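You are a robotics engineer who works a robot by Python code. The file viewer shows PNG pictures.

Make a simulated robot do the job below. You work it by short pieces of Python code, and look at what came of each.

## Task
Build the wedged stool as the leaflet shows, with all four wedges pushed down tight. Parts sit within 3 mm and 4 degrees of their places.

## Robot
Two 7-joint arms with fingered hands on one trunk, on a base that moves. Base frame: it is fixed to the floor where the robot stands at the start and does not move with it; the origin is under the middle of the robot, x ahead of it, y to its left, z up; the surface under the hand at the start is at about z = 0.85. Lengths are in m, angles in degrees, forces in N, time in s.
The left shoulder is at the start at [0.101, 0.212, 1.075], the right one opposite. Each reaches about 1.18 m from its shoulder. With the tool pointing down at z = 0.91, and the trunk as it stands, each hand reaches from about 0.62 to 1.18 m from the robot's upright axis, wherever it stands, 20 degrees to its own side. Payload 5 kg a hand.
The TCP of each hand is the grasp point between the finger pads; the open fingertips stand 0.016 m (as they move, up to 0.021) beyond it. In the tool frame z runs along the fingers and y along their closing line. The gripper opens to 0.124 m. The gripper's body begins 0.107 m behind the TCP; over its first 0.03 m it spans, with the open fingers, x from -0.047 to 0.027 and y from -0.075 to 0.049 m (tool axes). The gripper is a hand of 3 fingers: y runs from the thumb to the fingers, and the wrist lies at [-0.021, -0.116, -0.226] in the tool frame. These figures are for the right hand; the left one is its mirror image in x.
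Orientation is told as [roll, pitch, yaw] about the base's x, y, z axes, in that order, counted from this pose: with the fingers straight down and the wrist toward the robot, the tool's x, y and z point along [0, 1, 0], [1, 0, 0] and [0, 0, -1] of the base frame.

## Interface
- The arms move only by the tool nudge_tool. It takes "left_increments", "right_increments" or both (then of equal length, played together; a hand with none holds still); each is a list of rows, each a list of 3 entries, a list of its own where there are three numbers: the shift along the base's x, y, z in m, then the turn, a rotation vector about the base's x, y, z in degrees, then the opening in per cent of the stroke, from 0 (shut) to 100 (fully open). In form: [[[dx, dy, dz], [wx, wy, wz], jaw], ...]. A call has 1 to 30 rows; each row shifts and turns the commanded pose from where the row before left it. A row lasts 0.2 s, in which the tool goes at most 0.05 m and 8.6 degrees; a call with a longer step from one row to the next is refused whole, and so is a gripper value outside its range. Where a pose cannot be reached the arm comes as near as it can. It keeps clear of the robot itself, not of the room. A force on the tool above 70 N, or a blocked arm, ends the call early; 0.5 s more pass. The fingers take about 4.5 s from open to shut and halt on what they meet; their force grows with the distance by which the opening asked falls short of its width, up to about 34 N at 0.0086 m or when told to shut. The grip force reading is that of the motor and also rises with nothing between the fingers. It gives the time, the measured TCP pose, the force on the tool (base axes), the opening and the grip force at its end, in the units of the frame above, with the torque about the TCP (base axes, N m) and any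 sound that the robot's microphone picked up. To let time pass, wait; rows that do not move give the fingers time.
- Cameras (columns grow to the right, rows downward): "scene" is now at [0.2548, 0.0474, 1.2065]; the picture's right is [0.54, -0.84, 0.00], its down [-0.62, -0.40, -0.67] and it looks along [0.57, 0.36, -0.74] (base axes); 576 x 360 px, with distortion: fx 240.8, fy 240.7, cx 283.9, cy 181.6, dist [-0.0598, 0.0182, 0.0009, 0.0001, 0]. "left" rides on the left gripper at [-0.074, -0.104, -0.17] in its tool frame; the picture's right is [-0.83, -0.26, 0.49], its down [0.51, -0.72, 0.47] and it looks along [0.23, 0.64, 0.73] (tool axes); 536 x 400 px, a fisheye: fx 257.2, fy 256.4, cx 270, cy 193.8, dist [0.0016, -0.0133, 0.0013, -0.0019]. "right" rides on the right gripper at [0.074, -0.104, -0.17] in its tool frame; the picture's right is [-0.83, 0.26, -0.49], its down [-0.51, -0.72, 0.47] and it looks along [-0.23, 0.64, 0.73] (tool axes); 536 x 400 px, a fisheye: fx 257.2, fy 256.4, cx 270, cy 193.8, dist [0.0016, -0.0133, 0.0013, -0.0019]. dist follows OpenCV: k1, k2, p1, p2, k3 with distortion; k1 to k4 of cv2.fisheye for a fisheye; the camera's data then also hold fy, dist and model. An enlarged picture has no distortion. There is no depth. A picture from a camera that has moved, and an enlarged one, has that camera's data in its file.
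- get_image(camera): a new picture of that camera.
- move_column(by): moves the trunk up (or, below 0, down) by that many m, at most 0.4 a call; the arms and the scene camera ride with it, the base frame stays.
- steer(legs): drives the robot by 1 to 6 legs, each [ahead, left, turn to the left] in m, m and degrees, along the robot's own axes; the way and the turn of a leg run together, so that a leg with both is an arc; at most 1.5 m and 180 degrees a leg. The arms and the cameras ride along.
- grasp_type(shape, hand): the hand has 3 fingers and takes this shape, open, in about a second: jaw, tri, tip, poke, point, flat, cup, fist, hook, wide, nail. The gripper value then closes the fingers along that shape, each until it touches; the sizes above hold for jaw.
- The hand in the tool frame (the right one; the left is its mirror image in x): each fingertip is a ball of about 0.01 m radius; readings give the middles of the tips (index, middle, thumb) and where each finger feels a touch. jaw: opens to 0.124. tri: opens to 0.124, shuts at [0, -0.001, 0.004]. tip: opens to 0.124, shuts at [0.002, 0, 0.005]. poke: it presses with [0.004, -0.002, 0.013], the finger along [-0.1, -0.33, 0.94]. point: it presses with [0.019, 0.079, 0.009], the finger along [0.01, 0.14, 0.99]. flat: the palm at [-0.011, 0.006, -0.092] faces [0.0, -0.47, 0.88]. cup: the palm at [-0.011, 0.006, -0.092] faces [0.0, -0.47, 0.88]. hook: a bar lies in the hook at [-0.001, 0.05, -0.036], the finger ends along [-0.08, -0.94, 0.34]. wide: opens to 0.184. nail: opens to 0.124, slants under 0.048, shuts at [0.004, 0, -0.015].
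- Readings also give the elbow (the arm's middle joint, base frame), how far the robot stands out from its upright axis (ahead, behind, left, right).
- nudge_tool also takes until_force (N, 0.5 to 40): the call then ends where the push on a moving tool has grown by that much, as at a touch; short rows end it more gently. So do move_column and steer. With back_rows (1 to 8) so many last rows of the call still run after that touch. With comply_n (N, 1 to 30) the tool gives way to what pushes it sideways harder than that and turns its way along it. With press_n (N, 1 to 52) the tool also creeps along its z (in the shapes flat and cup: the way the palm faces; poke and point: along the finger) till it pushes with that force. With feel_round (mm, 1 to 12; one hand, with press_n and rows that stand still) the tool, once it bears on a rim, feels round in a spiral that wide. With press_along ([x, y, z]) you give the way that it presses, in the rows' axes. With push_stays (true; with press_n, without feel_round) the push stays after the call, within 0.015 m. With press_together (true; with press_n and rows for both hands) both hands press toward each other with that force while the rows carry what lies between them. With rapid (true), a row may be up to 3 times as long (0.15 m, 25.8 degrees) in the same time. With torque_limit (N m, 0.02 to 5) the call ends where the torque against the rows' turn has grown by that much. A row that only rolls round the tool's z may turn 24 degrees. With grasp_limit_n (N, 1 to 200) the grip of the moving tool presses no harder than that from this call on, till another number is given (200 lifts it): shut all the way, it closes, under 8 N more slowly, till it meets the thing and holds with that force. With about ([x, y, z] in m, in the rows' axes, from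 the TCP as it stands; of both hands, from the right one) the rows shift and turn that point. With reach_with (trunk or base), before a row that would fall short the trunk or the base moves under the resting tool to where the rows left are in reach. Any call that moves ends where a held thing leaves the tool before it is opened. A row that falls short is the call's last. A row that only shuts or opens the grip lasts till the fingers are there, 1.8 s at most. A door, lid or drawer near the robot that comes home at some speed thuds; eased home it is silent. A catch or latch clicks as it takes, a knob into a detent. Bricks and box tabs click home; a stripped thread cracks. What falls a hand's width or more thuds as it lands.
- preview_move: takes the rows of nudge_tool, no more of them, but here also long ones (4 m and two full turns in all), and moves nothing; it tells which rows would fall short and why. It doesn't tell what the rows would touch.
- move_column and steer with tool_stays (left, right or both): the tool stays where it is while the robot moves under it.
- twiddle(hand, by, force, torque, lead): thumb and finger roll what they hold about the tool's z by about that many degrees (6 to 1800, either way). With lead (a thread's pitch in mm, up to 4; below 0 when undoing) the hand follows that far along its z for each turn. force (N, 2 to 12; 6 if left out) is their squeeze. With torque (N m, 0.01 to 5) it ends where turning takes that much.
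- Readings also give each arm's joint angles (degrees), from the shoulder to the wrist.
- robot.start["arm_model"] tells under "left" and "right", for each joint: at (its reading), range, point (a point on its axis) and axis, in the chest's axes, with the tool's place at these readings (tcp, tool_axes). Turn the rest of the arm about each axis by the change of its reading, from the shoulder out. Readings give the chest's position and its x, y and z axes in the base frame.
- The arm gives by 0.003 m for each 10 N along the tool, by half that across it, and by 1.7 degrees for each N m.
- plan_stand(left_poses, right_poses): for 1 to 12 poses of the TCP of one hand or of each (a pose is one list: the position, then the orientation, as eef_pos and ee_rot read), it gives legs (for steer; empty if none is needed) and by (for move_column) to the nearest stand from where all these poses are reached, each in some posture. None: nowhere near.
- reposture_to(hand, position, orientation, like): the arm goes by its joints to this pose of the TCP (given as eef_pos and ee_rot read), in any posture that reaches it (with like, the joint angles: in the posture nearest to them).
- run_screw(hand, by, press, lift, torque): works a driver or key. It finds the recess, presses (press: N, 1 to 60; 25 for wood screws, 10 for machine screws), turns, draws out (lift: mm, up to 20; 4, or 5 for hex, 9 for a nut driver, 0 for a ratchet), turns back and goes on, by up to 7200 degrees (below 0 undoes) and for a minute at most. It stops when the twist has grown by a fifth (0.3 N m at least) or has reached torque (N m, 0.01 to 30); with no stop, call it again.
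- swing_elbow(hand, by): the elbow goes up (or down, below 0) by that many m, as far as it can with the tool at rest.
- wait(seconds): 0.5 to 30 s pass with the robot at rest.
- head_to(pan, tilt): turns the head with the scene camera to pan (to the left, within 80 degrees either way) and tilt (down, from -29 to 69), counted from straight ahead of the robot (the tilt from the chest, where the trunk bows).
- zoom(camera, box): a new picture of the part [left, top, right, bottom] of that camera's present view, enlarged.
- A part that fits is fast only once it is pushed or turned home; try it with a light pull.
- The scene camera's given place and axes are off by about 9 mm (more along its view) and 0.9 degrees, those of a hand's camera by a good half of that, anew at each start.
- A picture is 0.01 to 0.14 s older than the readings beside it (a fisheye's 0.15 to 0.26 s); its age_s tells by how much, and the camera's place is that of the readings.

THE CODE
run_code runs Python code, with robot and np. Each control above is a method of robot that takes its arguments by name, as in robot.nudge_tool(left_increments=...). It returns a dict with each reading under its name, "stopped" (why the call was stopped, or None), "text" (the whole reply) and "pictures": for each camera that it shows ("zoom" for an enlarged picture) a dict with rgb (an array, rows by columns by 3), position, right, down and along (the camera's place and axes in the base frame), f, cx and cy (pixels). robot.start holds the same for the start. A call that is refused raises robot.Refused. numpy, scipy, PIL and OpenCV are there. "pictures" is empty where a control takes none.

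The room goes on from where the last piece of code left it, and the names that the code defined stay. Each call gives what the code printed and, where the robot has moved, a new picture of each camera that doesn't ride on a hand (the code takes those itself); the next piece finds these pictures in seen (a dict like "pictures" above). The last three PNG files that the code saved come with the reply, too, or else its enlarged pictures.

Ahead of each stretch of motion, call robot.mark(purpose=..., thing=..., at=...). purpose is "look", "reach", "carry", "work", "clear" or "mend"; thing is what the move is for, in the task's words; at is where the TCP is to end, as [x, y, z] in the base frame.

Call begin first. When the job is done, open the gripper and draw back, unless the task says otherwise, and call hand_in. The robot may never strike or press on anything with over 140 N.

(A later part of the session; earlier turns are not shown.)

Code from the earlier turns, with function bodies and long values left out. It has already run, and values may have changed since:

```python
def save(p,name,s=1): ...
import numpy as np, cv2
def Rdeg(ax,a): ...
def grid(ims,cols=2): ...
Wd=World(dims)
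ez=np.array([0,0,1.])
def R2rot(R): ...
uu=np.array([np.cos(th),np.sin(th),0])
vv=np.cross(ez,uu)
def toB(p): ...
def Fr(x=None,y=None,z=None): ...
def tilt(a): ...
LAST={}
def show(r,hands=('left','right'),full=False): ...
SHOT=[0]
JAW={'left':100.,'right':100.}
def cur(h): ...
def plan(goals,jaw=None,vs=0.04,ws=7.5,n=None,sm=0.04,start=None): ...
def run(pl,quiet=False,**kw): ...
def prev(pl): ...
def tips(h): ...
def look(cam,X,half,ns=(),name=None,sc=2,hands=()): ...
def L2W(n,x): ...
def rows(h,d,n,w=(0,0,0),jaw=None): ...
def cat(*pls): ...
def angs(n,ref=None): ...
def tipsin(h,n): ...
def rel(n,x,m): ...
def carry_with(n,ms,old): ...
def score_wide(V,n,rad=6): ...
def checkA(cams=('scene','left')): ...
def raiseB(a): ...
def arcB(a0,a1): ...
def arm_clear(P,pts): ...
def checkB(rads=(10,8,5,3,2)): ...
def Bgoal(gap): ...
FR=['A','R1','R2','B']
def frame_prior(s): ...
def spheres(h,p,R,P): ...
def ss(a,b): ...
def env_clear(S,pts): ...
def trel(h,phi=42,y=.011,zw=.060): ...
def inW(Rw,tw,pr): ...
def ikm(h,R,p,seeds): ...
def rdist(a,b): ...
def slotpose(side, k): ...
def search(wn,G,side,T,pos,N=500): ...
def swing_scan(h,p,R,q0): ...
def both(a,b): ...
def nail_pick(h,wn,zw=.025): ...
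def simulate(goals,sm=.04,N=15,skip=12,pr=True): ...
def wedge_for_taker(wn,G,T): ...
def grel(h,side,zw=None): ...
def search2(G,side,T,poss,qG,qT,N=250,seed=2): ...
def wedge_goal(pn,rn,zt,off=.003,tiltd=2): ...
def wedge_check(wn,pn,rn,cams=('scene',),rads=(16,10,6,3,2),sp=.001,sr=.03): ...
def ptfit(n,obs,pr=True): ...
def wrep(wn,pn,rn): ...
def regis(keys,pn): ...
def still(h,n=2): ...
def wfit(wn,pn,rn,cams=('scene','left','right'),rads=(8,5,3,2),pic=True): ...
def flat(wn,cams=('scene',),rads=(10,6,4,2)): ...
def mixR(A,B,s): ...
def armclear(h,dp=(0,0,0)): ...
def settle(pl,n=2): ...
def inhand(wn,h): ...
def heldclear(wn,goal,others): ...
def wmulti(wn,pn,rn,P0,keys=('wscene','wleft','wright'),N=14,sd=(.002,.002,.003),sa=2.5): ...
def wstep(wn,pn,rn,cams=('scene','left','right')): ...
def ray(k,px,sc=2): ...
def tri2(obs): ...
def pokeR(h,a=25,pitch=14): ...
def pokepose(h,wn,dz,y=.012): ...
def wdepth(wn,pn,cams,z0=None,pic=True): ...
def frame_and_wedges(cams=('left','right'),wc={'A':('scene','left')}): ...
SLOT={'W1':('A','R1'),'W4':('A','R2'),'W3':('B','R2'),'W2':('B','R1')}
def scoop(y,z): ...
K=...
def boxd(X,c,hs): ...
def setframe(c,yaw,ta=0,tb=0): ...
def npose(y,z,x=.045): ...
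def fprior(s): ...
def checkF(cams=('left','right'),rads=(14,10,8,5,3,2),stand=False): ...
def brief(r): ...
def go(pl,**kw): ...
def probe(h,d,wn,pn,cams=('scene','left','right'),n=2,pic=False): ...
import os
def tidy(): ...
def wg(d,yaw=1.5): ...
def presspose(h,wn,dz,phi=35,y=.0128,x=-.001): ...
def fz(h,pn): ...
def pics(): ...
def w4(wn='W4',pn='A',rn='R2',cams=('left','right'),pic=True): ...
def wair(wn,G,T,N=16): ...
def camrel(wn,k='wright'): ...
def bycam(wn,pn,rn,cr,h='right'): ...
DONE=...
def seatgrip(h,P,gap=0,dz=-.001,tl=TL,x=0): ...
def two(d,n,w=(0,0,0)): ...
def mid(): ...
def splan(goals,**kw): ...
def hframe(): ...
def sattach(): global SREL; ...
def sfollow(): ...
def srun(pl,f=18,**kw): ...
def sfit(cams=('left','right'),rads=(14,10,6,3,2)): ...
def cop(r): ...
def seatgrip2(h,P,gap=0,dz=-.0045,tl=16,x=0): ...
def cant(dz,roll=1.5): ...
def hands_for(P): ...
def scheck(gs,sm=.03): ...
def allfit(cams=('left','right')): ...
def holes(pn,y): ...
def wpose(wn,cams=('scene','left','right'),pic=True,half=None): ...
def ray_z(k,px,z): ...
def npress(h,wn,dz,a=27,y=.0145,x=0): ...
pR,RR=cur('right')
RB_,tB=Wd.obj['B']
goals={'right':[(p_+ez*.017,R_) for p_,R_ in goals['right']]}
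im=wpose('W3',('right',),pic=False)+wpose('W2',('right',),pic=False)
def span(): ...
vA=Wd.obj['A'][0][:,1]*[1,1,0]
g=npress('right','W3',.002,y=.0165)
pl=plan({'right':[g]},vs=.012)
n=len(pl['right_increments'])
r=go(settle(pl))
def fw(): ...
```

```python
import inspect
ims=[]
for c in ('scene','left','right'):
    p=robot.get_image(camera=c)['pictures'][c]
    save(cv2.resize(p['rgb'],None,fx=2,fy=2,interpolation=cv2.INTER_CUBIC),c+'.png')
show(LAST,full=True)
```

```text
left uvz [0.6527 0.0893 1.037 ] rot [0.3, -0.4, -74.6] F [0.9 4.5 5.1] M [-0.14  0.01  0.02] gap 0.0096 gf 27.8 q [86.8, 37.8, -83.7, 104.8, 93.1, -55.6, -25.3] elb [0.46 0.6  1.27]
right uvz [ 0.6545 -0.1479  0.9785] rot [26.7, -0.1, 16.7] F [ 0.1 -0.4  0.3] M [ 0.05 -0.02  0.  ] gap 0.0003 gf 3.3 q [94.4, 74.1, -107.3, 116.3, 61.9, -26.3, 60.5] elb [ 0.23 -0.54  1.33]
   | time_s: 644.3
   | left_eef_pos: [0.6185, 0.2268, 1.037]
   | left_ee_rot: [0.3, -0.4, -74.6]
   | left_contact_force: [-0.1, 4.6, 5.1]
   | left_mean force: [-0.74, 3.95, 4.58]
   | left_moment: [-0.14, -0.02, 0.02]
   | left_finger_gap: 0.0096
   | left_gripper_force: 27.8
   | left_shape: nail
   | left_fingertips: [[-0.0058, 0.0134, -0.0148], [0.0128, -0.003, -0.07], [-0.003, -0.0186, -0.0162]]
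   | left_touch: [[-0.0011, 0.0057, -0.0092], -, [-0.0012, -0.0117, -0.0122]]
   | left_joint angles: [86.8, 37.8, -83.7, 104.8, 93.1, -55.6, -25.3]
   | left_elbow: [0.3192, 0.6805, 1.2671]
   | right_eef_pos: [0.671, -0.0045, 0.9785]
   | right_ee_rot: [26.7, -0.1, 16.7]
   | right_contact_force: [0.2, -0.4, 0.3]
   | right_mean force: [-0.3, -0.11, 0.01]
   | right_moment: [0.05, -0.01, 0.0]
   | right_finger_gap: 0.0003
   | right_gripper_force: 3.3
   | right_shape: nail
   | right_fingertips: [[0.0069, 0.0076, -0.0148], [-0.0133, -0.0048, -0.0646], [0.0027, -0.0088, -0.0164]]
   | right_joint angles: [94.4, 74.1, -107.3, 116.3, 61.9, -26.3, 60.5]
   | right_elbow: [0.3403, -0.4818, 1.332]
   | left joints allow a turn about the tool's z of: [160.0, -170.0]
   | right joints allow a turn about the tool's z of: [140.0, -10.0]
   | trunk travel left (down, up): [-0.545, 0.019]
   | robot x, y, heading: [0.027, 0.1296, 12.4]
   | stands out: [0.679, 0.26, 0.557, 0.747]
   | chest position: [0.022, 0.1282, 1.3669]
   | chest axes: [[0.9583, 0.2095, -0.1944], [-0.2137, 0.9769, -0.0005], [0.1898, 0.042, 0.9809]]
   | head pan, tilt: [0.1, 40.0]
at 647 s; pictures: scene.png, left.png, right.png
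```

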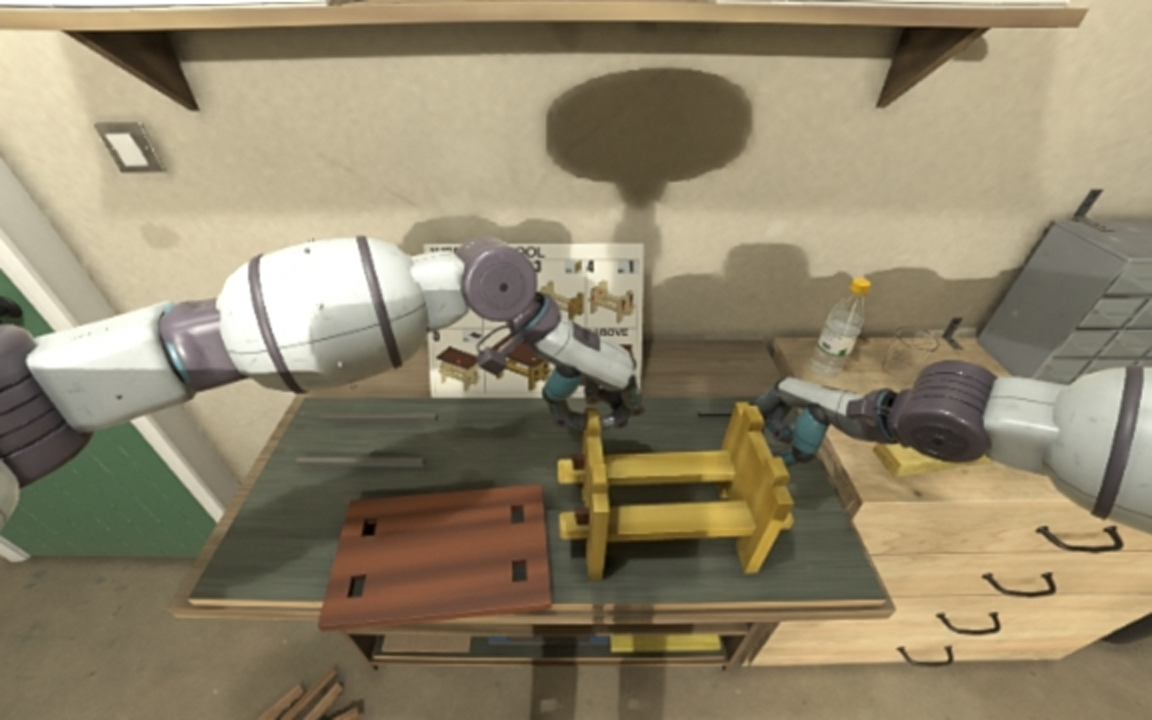

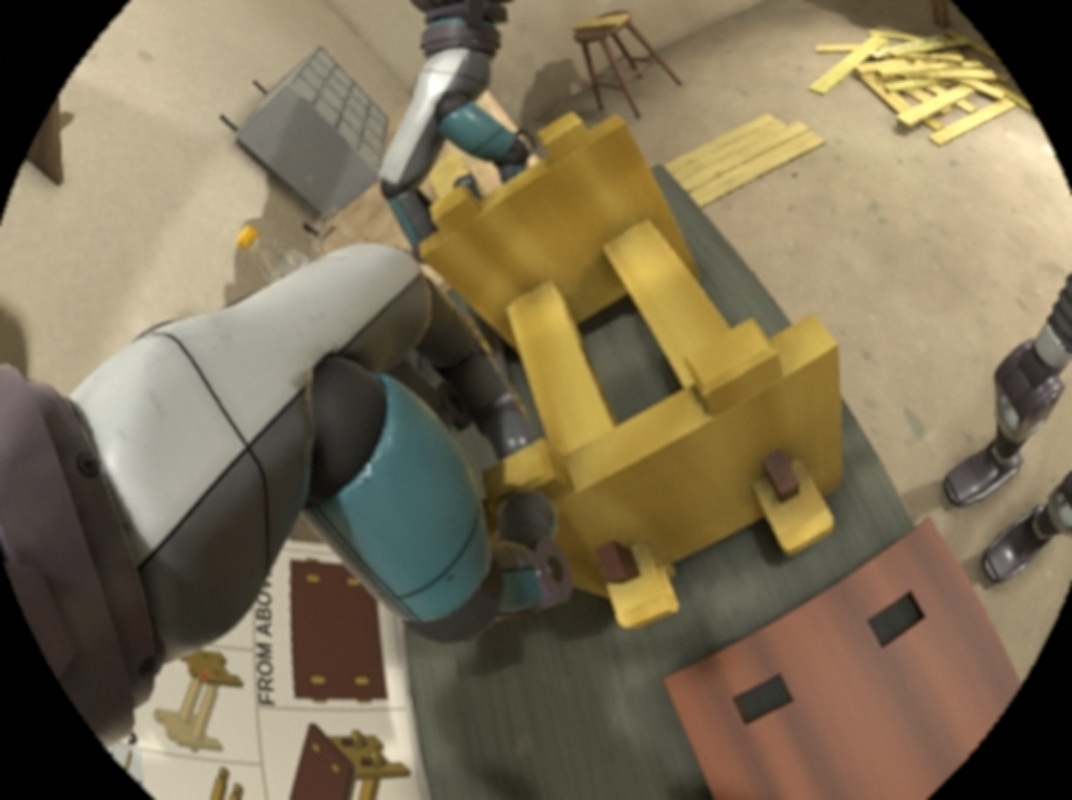

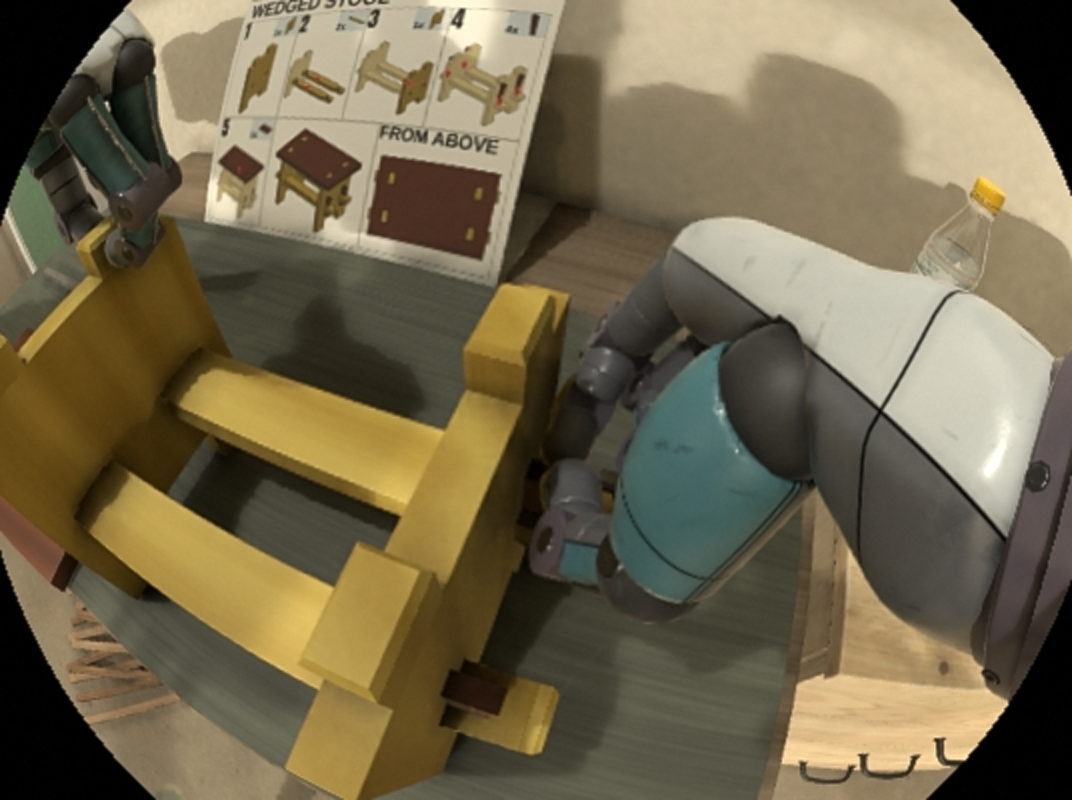

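```python
robot.mark(purpose='work',thing='wedge',at=(cur('right')[0]-ez*.018).tolist())
r=probe('right',-ez*.005,'W3','B',cams=None);brief(r)
print(np.round(tipsin('right','W3'),4))
```

```text
right [ 0.6543 -0.149   0.9761] F [-2.2 -0.   6.4] gf 24.6 [None, None, [-0.0031, -0.0049, -0.0107]] []
[0.6524 0.0891 1.0369] [1.4 3.7 4.4] [ 0.6543 -0.149   0.9761] [-2.2 -0.   6.4] [] None
[[-0.0089  0.0101  0.0791]
 [ 0.0017  0.0543  0.1193]
 [ 0.01    0.0192  0.0798]]
at 648 s; pictures: scene
```

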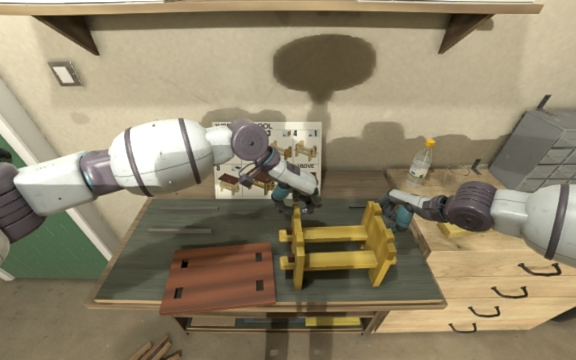

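```python
fw()
im=[look('right',L2W('W3',[0,.01,.065]),40,FR+DONE,sc=1,hands=('right',)),look('right',L2W('W3',[0,.01,.065]),40,(),sc=1)]
save(grid(im,2),'g.png')
for f in ('scene.png','left.png','right.png'):
    if os.path.exists(f): os.remove(f)
```

```text
n 4803 med 0.242 in1 0.875
('left', 243) [-0.6 -0.3 -0.7 -2.6  0.3  2.7]
('right', 243) [ 0.8 -0.  -1.2 -1.9  0.  -2.5]
A [0.6025 0.0904 0.8702] [ 0.61 -0.07  2.19] B [ 0.611  -0.13    0.8698] [-0.03 -0.06  2.22]
R1 shoulder gaps mm [0.  0.3] vs A [-0.49  0.15  0.04]
R2 shoulder gaps mm [-0.1  0.4] vs A [-0.44 -0.16 -0.  ]
tenon spacing mm [np.float64(218.6), np.float64(218.6)]
at 648 s; pictures: g.png
```

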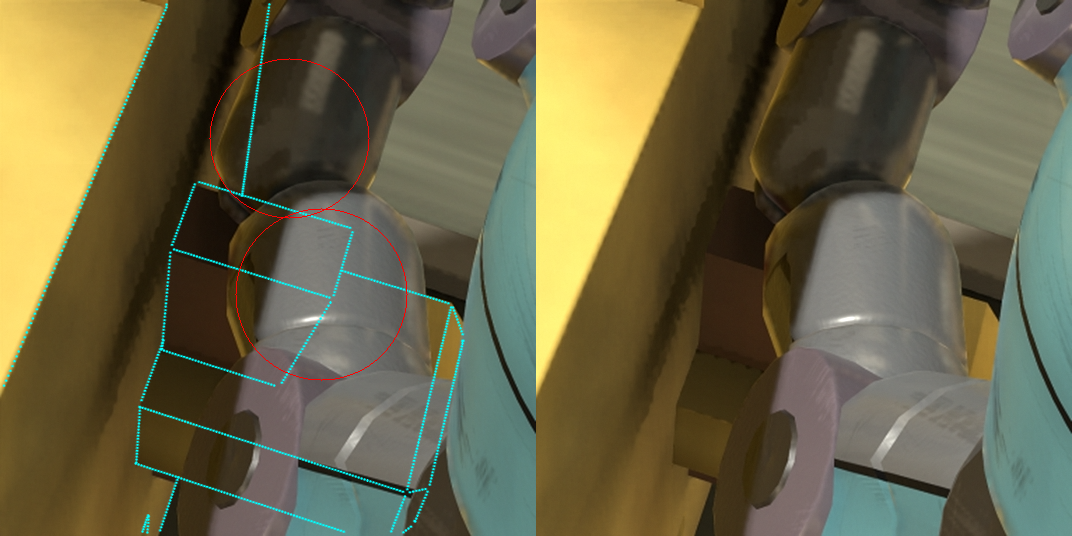

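```python
Z0=cur('right')[0][2];tot=.005
for i in range(3):
    r=probe('right',-ez*.005,'W3','B',cams=None);tot+=.005
    F=r['right_mean force'][2]
    if F>26 or Z0-cur('right')[0][2]>.012: break
brief(r);print(tot,r['right_fingertips'])
wpose('W3',('right',));
```

```text
Traceback (most recent call last):
  File "code250", line 3, in <module>
    r=probe('right',-ez*.005,'W3','B',cams=None);tot+=.005
  File "code168", line 2, in probe
    r=go(settle(rows(h,d,n),3),quiet=True)
  File "code164", line 3, in go
    if r['stopped']: raise RuntimeError(r['stopped'])
                     ^^^^^^^^^^^^^^^^^^^^^^^^^^^^^^^^
RuntimeError: stopped in row 1 (right hand): the held thing left the tool; the commanded pose is now the measured one
at 649 s; pictures: scene
```

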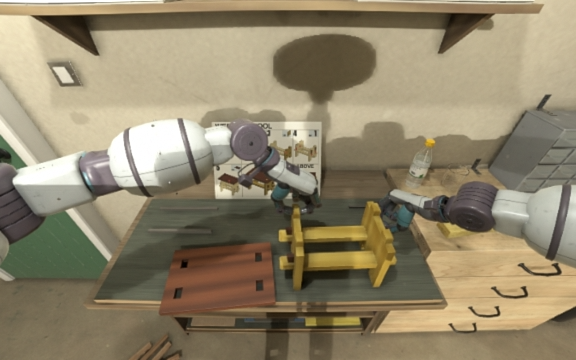

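```python
show(LAST);print(LAST['right_fingertips'],LAST['right_touch'])
im=[look('right',L2W('W3',[0,.01,.065]),40,FR+DONE,sc=1,hands=('right',)),look('right',L2W('W3',[0,.01,.065]),40,(),sc=1)]
save(grid(im,2),'g.png')
```

```text
STOPPED: stopped in row 1 (right hand): the held thing left the tool; the commanded pose is now the measured one
left uvz [0.6527 0.089  1.037 ] rot [0.3, -0.6, -74.6] F [-0.5  0.1 -1.2] M [-0.09  0.01  0.01] gap 0.0095 gf 28.2 q [86.7, 38.0, -83.6, 104.9, 93.2, -55.5, -25.5] elb [0.46 0.6  1.27]
right uvz [ 0.6561 -0.1515  0.9761] rot [27.1, -0.2, 16.1] F [-0.6 -1.6  2.7] M [-0.02  0.01 -0.01] gap 0.0 gf 25.4 q [93.8, 74.2, -107.0, 115.9, 61.3, -25.7, 61.2] elb [ 0.23 -0.54  1.33]
   | left_touch: [[-0.0022, 0.0058, -0.0089], -, [-0.0022, -0.0116, -0.0146]]
   | right joints allow a turn about the tool's z of: [140.0, -10.0]
   | stopped in row 1 (right hand): the held thing left the tool; the commanded pose is now the measured one
[[0.007, 0.0047, -0.0163], [-0.0132, -0.0025, -0.0713], [0.0, -0.0069, -0.0191]] [None, None, [-0.0031, -0.0049, -0.0107]]
at 649 s; pictures: g.png
```

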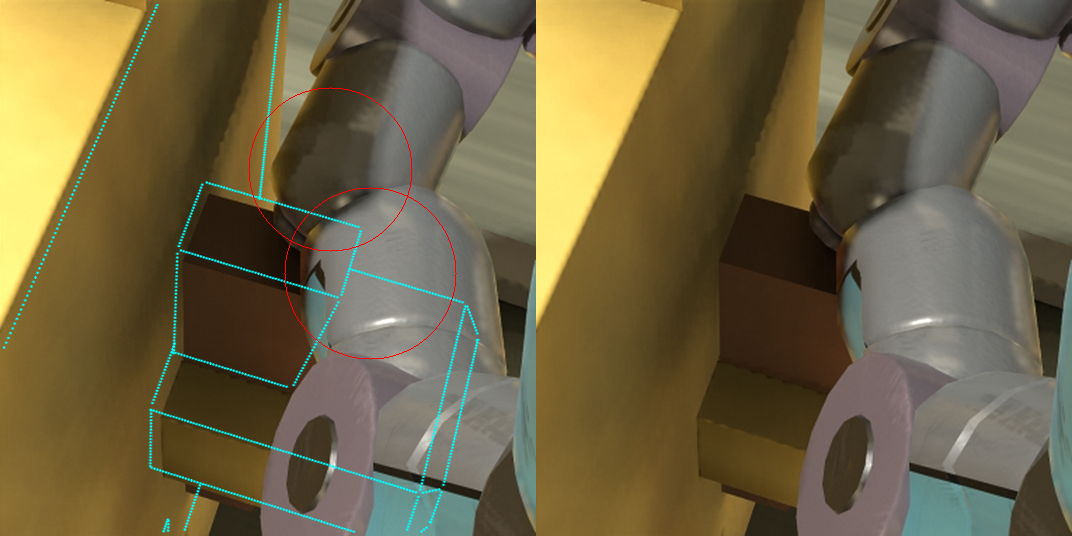

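```python
fw();im=wpose('W3',('right',),pic=False);print(np.round(tipsin('right','W3'),4),JAW)
im+=[look('right',L2W('W3',[0,.01,.085]),90,(),sc=1)]
save(grid(im,2),'g.png')
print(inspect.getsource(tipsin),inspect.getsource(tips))
```

```text
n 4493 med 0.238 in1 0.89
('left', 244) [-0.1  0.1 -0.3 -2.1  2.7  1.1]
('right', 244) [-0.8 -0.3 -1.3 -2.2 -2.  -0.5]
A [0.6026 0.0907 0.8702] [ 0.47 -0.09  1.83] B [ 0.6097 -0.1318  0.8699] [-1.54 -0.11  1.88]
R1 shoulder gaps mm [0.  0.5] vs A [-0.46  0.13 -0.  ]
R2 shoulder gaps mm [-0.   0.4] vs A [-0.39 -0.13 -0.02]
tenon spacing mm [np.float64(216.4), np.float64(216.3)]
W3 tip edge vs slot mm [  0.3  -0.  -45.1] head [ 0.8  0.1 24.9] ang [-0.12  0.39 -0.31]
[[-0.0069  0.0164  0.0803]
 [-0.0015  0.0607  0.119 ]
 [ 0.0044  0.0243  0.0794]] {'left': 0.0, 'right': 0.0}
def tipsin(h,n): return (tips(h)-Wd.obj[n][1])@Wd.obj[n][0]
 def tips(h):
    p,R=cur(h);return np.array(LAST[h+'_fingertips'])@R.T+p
at 649 s; pictures: g.png
```

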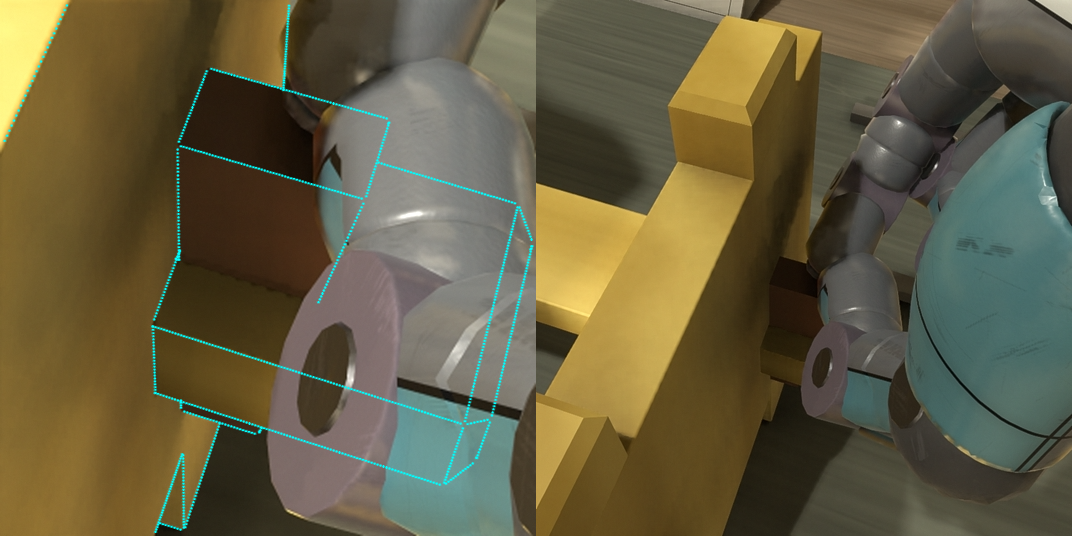

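```python
p,R=cur('right')
Rp=Rdeg(ez,angs('A')[2])@tilt(20)
goal=p+ez*.09-vv*.06
pl=plan({'right':[(p+ez*.012-vv*.006,R),(goal,Rp)]},vs=.025)
prev(pl)
robot.mark(purpose='mend',thing='wedge',at=goal.tolist())
r=run(pl)
if not r['stopped']:
    r=robot.grasp_type(shape='poke',hand='right');LAST.update(r);JAW['right']=100;show(r,('right',));print(r['right_fingertips'])
    p=robot.get_image(camera='right')['pictures']['right'];save(cv2.resize(p['rgb'],None,fx=2,fy=2,interpolation=cv2.INTER_CUBIC),'g.png')
```

```text
7 rows: every row is in reach
right fingertips at the last pose, as now bent (base frame): [[0.69, -0.064, 1.083], [0.691, -0.102, 1.128], [0.68, -0.074, 1.083]]
right uvz [ 0.6563 -0.2116  1.0655] rot [19.8, -0.1, 14.2] F [-0.  -0.1 -0.1] M [-0.   -0.06 -0.02] gap 0.0 gf 2.8 q [101.0, 80.4, -101.9, 119.0, 70.5, -39.6, 51.2] elb [ 0.19 -0.56  1.35]
   | left_touch: [[-0.0018, 0.0064, -0.0079], -, [-0.002, -0.0118, -0.0142]]
   | right joints allow a turn about the tool's z of: [130.0, -200.0]
right uvz [ 0.6562 -0.2117  1.0657] rot [19.8, -0.1, 14.2] F [-0.1  0.2 -0.3] M [ 0.01 -0.01  0.03] gap 0.0 gf 0.2 q [101.0, 80.5, -101.9, 119.1, 70.5, -39.5, 51.1] elb [ 0.19 -0.56  1.35]
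   | left_touch: [[-0.0021, 0.0055, -0.0088], -, [-0.0025, -0.0116, -0.0139]]
[[0.0029, 0.0096, 0.0062], [-0.0127, -0.0048, -0.0501], [0.0144, 0.0001, -0.0456]]
at 653 s; pictures: scene, g.png
```

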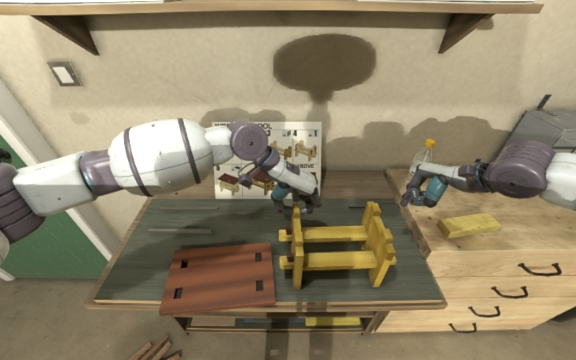

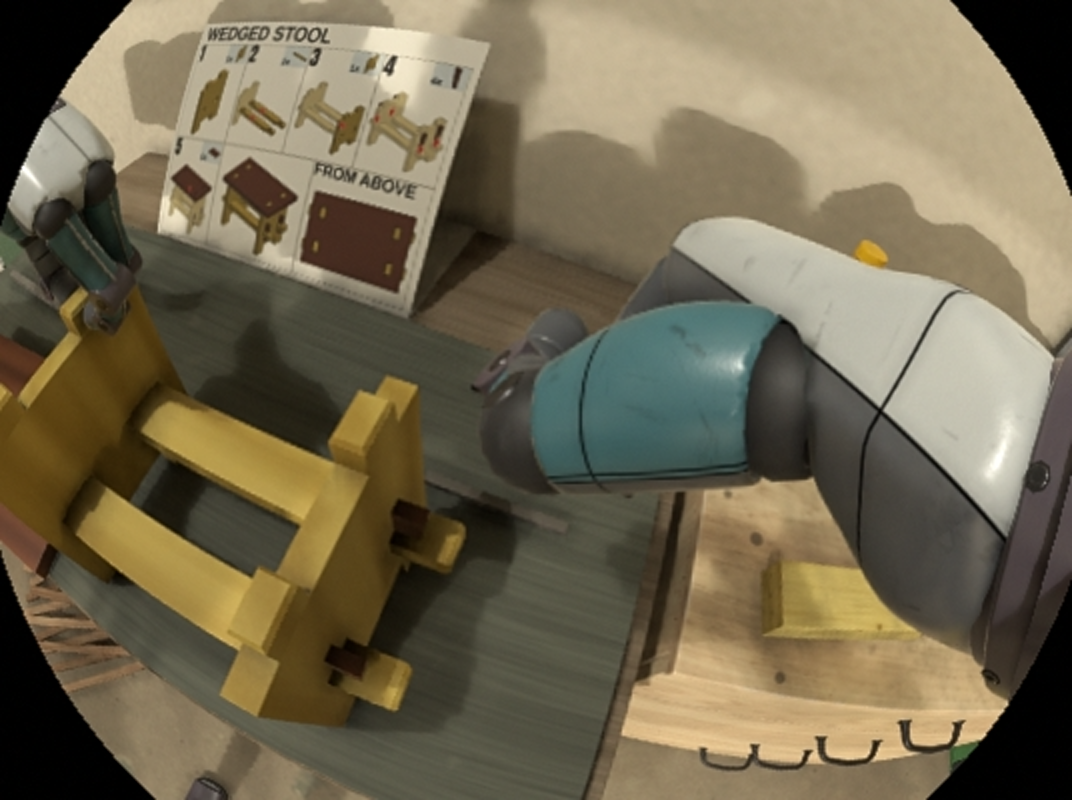

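```python
fw();im=wpose('W3',('right',),pic=False)+wpose('W2',('right',),pic=False)
PT={'right':np.array([.0029,.0096,.0062]),'left':np.array([-.0029,.0096,.0062])}
def ppress(h,wn,dz,a=13,b=15,yaw=22,y=.012,x=0):
    s=-1 if h=='left' else 1
    R=Rdeg(ez,angs('A')[2])@Rdeg(uu,a*s)@Rdeg(ez,yaw*s)@Rdeg(vv,-b)@Fr(y=uu,z=-ez)
    return L2W(wn,[x,y,.07])+ez*(.0097+dz)-R@PT[h],R
POKE=[([.003,.0096,.0062],.0097),([.0055,.018,-.017],.011),([.008,.029,-.045],.013),([.016,.036,-.09],.016),([.0144,0,-.0456],.01),([.017,-.03,-.045],.013),([.012,-.052,-.065],.017),([.005,-.045,-.125],.02),([.074,-.104,-.17],.03)]
def pclear(h,pose,pn):
    p,R=pose;m=np.array([-1 if h=='left' else 1,1,1])
    for c,rad in POKE:
        q=(p+R@(np.array(c)*m)-Wd.obj[pn][1])@Wd.obj[pn][0];print(np.round(q,3),'gap',round((q[1]-.009-rad)*1000,1))
P=ppress('right','W3',.003);pclear('right',P,'B');print(toB(P[0]),R2rot(P[1]))
pl=plan({'right':[(P[0]+ez*.03-vv*.012,P[1]),P]},vs=.025);prev(pl)
im+=[look('scene',tips('right')[2],28,(),sc=1,hands=('right',))]
save(grid(im,3),'g.png')
```

```text
n 5122 med 0.233 in1 0.898
('left', 246) [-0.6 -2.  -0.1 -1.  -1.1  1.2]
('right', 246) [-0.1  0.6 -0.7 -1.9  0.4  0.3]
A [0.6038 0.0909 0.8702] [ 0.49 -0.09  1.55] B [ 0.6097 -0.1317  0.8699] [-1.57 -0.1   1.56]
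R1 shoulder gaps mm [0.1 0.5] vs A [-0.47  0.2   0.02]
R2 shoulder gaps mm [0.  0.5] vs A [-0.44 -0.04 -0.02]
tenon spacing mm [np.float64(216.3), np.float64(216.3)]
W3 tip edge vs slot mm [ -1.2  -0.2 -44.1] head [ 1.1  0.1 25.9] ang [-0.19  1.84 -0.09]
W2 tip edge vs slot mm [  0.3   0.  -43.5] head [-0.2  0.1 26.5] ang [-0.03 -0.42 -0.11]
[-0.044  0.021  0.127] gap 2.6
[-0.045  0.025  0.151] gap 4.5
[-0.047  0.029  0.181] gap 6.6
[-0.039  0.035  0.226] gap 9.5
[-0.018  0.031  0.173] gap 12.3
[0.009 0.037 0.163] gap 15.3
[0.032 0.055 0.173] gap 28.8
[0.037 0.079 0.228] gap 50.3
[0.127 0.049 0.265] gap 10.3
[ 0.6448 -0.1561  0.999 ] [ 12.7821 -19.4864  32.0937]
7 rows: every row is in reach
right fingertips at the last pose, as now bent (base frame): [[0.67, -0.005, 0.997], [0.659, -0.044, 1.04], [0.647, -0.019, 1.043]]
at 653 s; pictures: scene, g.png
```

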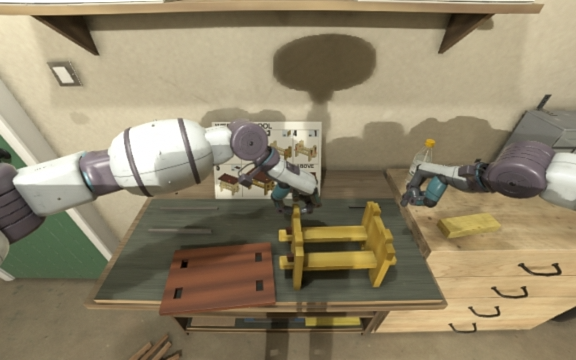

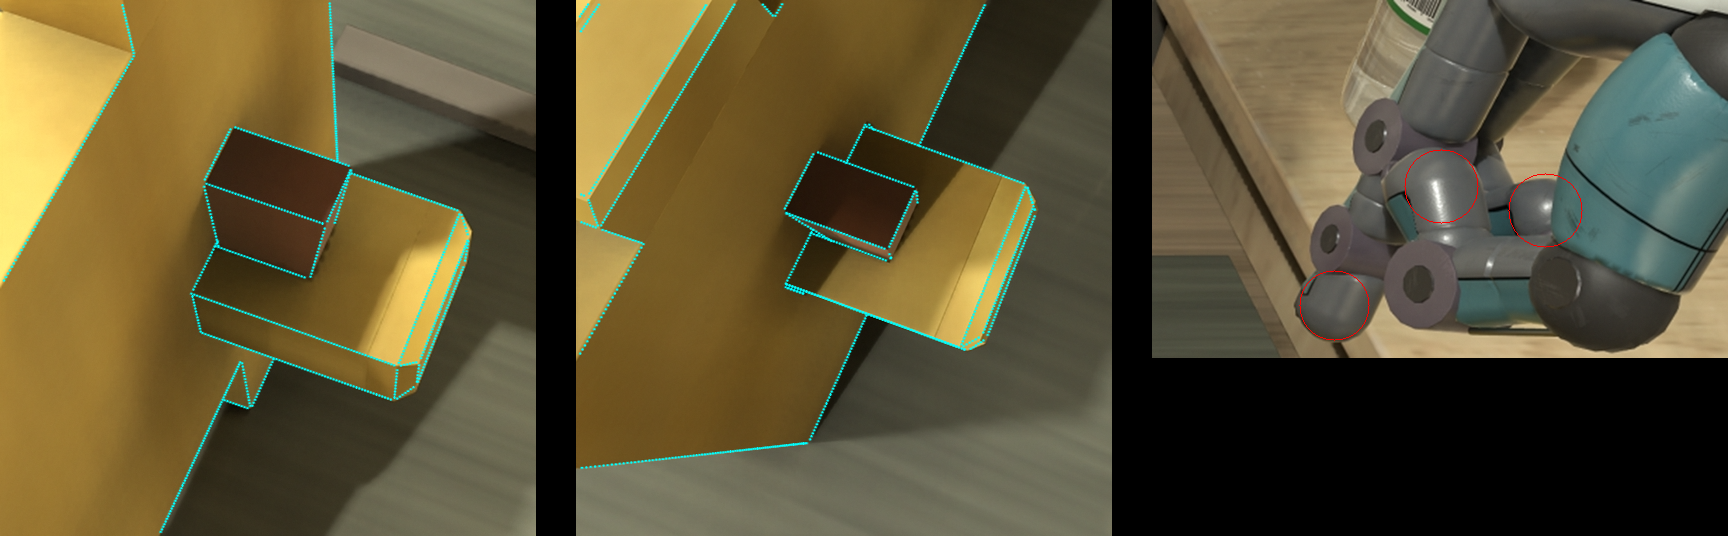

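```python
robot.mark(purpose='reach',thing='wedge',at=P[0].tolist())
r=run(settle(pl,2));print(r['right_fingertips'],r.get('right_touch'))
fw();print(np.round(tipsin('right','W3'),4))
im=[look('right',L2W('W3',[0,.01,.065]),70,FR+DONE,sc=1,hands=('right',)),look('scene',L2W('W3',[0,.01,.11]),28,(),sc=1,hands=('right',))]
save(grid(im,2),'g.png');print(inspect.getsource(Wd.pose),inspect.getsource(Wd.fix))
```

```text
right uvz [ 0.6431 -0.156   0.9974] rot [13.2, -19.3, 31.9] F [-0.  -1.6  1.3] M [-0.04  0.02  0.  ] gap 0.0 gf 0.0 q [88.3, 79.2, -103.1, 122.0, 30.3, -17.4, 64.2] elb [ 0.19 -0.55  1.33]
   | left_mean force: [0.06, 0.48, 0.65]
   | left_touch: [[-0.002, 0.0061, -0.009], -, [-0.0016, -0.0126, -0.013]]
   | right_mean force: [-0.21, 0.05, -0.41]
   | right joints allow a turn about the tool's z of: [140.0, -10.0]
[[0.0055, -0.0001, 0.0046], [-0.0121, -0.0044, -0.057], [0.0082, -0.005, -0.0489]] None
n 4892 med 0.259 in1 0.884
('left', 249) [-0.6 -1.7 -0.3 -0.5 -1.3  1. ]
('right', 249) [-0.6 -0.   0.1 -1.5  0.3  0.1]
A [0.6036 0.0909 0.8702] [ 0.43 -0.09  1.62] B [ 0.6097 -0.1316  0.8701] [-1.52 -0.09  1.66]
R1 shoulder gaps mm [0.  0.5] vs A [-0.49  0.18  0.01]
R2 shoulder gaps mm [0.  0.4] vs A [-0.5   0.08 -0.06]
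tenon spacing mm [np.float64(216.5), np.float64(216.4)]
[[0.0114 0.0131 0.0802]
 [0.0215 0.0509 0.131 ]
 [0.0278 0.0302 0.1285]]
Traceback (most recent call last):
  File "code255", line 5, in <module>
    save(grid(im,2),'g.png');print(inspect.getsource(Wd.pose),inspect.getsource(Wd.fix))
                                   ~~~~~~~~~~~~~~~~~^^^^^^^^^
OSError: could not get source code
at 655 s; pictures: scene, g.png
```

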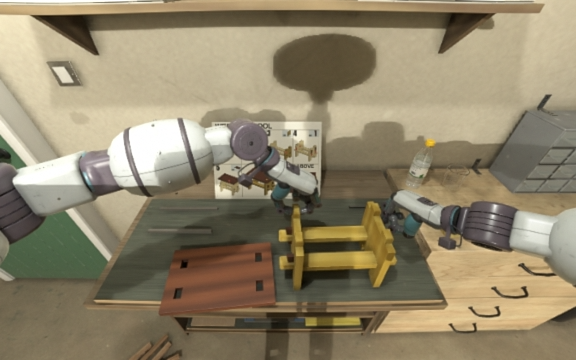

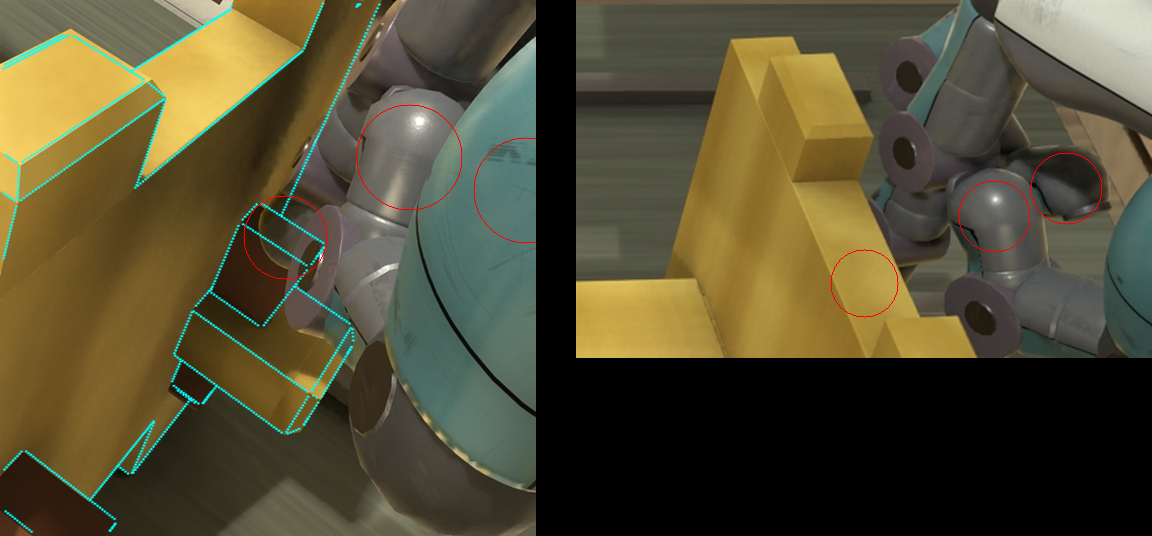

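```python
PT={'right':np.array([.0055,0,.0046]),'left':np.array([-.0055,0,.0046])}
P=ppress('right','W3',.0025,b=17,a=14,y=.0125)
p,R=cur('right')
pl=plan({'right':[(p+ez*.003+uu*.003,R),P]},vs=.02,n=3)
r=run(settle(pl,2));print(r['right_fingertips'],r.get('right_touch'));print(np.round(tipsin('right','W3'),4))
SHOT[0]+=1
look('right',L2W('W3',[0,.01,.065]),36,name='dright');regis(['dright'],'B');tidy()
im=[look('right',L2W('W3',[0,.01,.065]),36,FR+DONE,sc=1,hands=('right',)),look('right',L2W('W3',[0,.01,.065]),36,(),sc=1)]
save(grid(im,2),'g.png')
```

```text
right uvz [ 0.6569 -0.1556  1.0009] rot [13.8, -21.6, 31.7] F [ 0.5 -0.1  0.1] M [0.03 0.   0.03] gap 0.0 gf 0.3 q [85.0, 78.7, -99.9, 120.8, 24.7, -15.5, 69.1] elb [ 0.19 -0.56  1.32]
   | left_mean force: [-0.17, 0.15, 0.51]
   | left_touch: [[-0.0021, 0.0057, -0.0097], -, [-0.0021, -0.0116, -0.013]]
   | right_mean force: [0.54, 0.26, 0.14]
   | right joints allow a turn about the tool's z of: [140.0, -10.0]
[[0.0042, 0.0007, 0.0042], [-0.0121, -0.0044, -0.057], [0.0081, -0.0042, -0.0501]] None
[[-0.0037  0.0142  0.0836]
 [ 0.0093  0.052   0.133 ]
 [ 0.015   0.0315  0.132 ]]
at 656 s; pictures: scene, g.png
```

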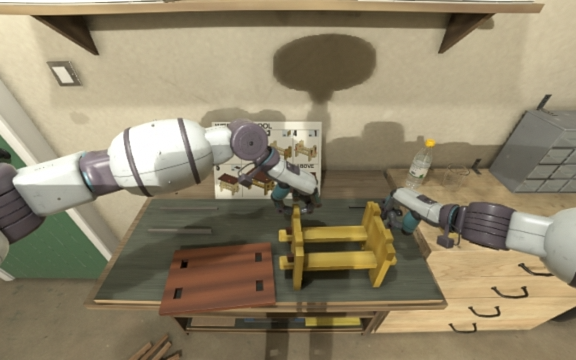

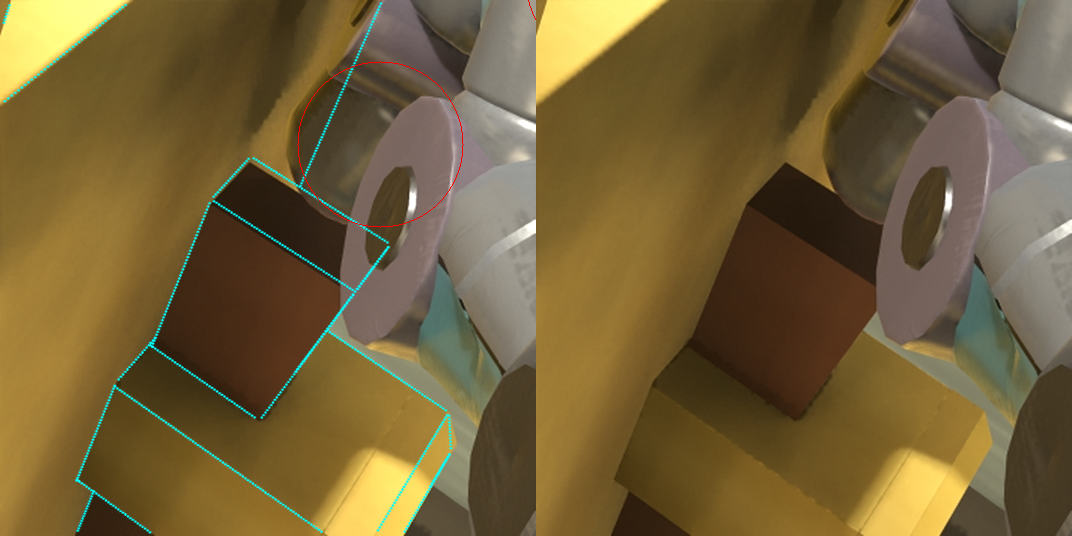

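```python
PT={'right':np.array([.0042,0.0007,.0042]),'left':np.array([-.0042,0.0007,.0042])}
robot.mark(purpose='work',thing='wedge',at=(cur('right')[0]-ez*.012).tolist())
def pinfo(h,wn):
    r=LAST;print('tip in',wn,np.round(tipsin(h,wn)[0],4),'tool',r[h+'_fingertips'][0],'F',np.round(np.array(r[h+'_mean force'])@Wd.obj['R1'][0],1),'gf',r[h+'_gripper_force'],[l for l in r['text'].split('\n') if l.startswith(h+'_touch') or 'sound' in l or 'hear' in l])
r=go(settle(cat(rows('right',-uu*.0025+vv*.001-ez*.003,1),rows('right',-ez*.0055,2)),3),quiet=True);brief(r);pinfo('right','W3');tot=.0045
```

```text
[0.6538 0.0888 1.0355] [1.1 0.2 0.8] [ 0.6537 -0.1523  0.992 ] [-0.4 -0.4  4.3] [] None
tip in W3 [-0.001   0.0106  0.0761] tool [0.0044, 0.0017, 0.0033] F [-0.4 -0.4  4.3] gf 0.3 ['right_touch: [[0.0029, -0.0017, 0.0109], -, -]']
at 657 s; pictures: scene
```

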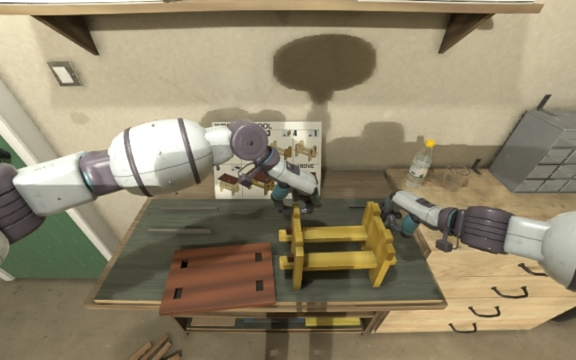

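```python
p,R=cur('right');d=R@np.array([-.0015,-.0034,.0076]);print(toB(d/np.linalg.norm(d)))
fw();im=wpose('W3',('right',),pic=False)+wpose('W2',('right',),pic=False)
print(np.round(tipsin('right','W3'),4))
save(grid(im,2),'g.png')
```

```text
[-0.046   0.0251 -0.9986]
n 4963 med 0.282 in1 0.881
('left', 252) [-0.6 -1.7 -0.3 -0.2 -1.8  1.2]
('right', 252) [-1.  -0.5  0.6 -2.1  1.7  0. ]
A [0.6035 0.0909 0.8702] [ 0.45 -0.07  1.67] B [ 0.6097 -0.1316  0.8702] [-1.52 -0.07  1.71]
R1 shoulder gaps mm [0.  0.5] vs A [-0.54  0.17  0.  ]
R2 shoulder gaps mm [-0.   0.4] vs A [-0.55  0.08 -0.07]
tenon spacing mm [np.float64(216.4), np.float64(216.4)]
W3 tip edge vs slot mm [  0.1  -0.  -45.5] head [ 0.6  0.  24.5] ang [-0.07  0.38  0.08]
W2 tip edge vs slot mm [ -0.6  -0.5 -44.1] head [-0.1  0.1 25.9] ang [-0.53  0.44 -0.03]
[[-0.0002  0.0107  0.0774]
 [ 0.0151  0.0485  0.1251]
 [ 0.0206  0.0279  0.124 ]]
at 657 s; pictures: g.png
```

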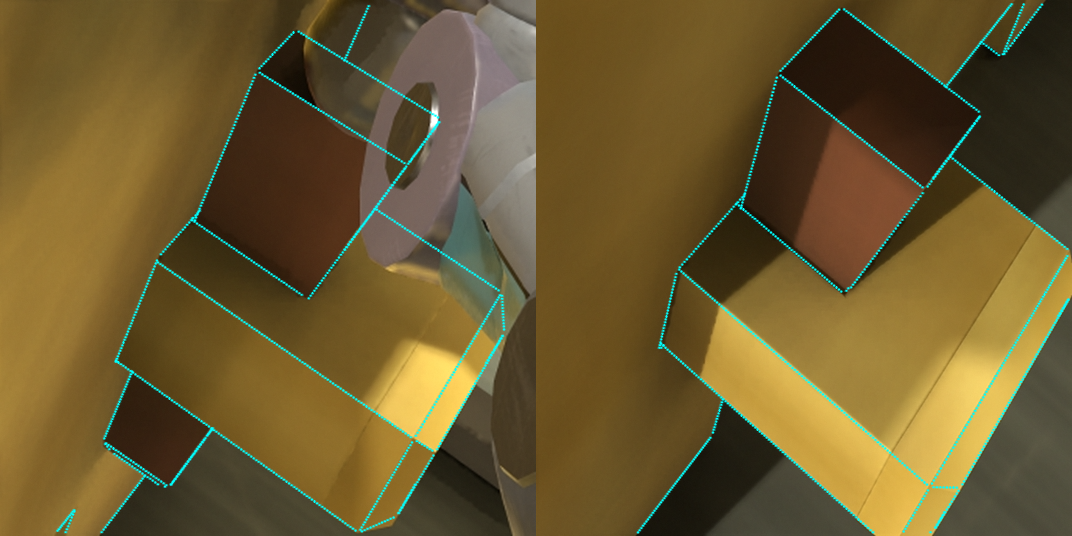

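```python
pl={**cat(rows('right',-ez*.003-vv*.0008,1),rows('right',-vv*.003,3)),**cat(rows('left',[0,0,0],1),rows('left',-vv*.003,3))}
r=go(settle(pl,3),quiet=True);tot+=.003;brief(r);pinfo('right','W3');fw()
```

```text
[0.6535 0.0849 1.0363] [-0.3  1.9  2.8] [ 0.6525 -0.1575  0.9888] [-0.3 -0.3  0.5] [] None
tip in W3 [0.002 0.016 0.073] tool [0.0042, 0.0006, 0.004] F [-0.3 -0.3  0.5] gf 0.1 []
n 4758 med 0.27 in1 0.895
('left', 255) [-0.5  0.2  0.2 -1.2 -1.   1.4]
('right', 255) [ 0.9 -1.2  0.1  0.6  1.8 -0.2]
A [0.6026 0.0881 0.8702] [ 0.57 -0.11  1.9 ] B [ 0.6097 -0.1324  0.8699] [ 0.   -0.08  1.96]
R1 shoulder gaps mm [0.1 0.4] vs A [-0.51  0.15  0.02]
R2 shoulder gaps mm [-0.   0.3] vs A [-0.54  0.14 -0.03]
tenon spacing mm [np.float64(218.8), np.float64(218.7)]
at 659 s; pictures: scene, 3873_zoom.png, 3874_zoom.png, 3875_zoom.png
```

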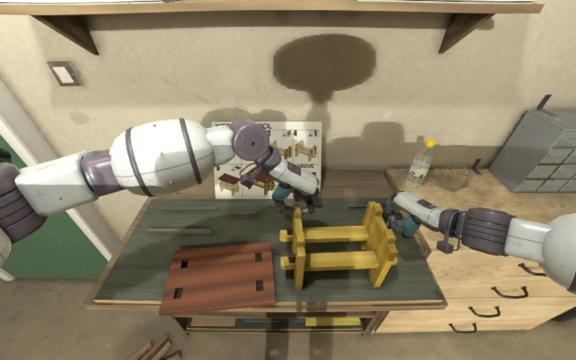

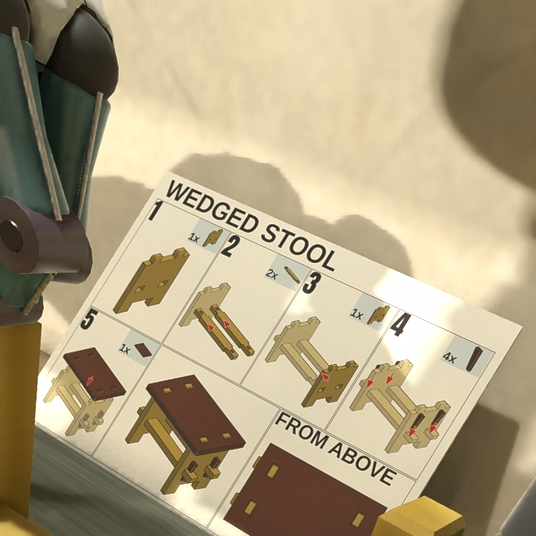

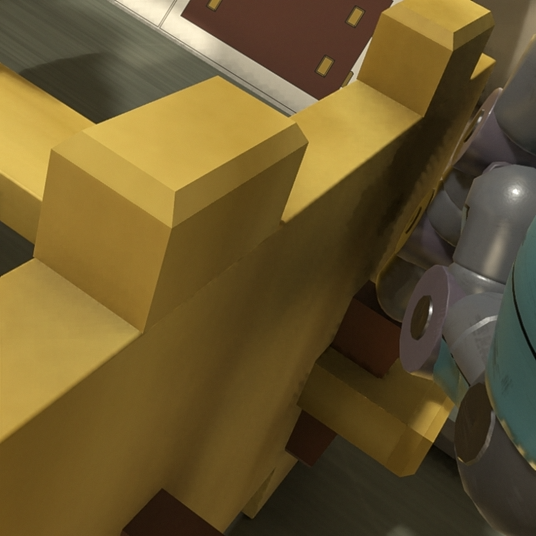

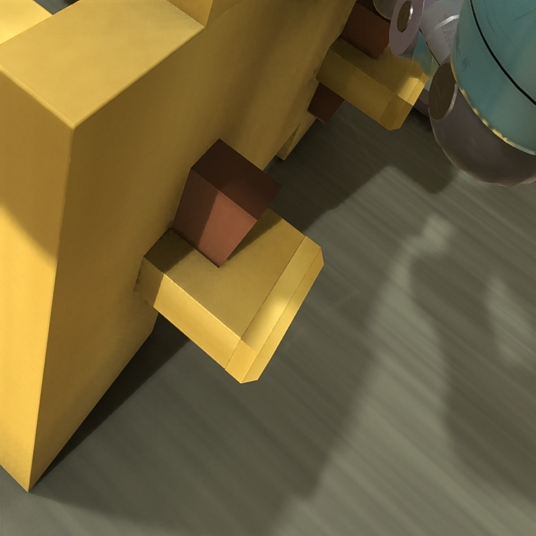

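```python
im=wpose('W3',('right',),pic=False)+wpose('W2',('right',),pic=False)+wpose('W4',('scene','left'),pic=False)+wpose('W1',('scene','left'),pic=False)
print(np.round(tipsin('right','W3'),4))
save(grid(im,3),'g.png')
```

```text
W3 tip edge vs slot mm [ -0.1  -0.3 -51.4] head [-0.2 -0.  18.6] ang [-0.27 -0.03 -0.17]
W2 tip edge vs slot mm [ -0.8  -0.2 -44.3] head [-0.3 -0.1 25.7] ang [-0.15  0.38 -0.27]
W4 tip edge vs slot mm [ -0.1  -0.5 -48.8] head [ 1.  -0.1 21.2] ang [-0.33  0.85 -0.27]
W1 tip edge vs slot mm [  1.1  -0.  -44.5] head [-0.3 -0.2 25.4] ang [ 0.1  -1.12  0.2 ]
[[0.0027 0.0123 0.0798]
 [0.0178 0.0486 0.1295]
 [0.0232 0.0276 0.1283]]
at 659 s; pictures: g.png
```

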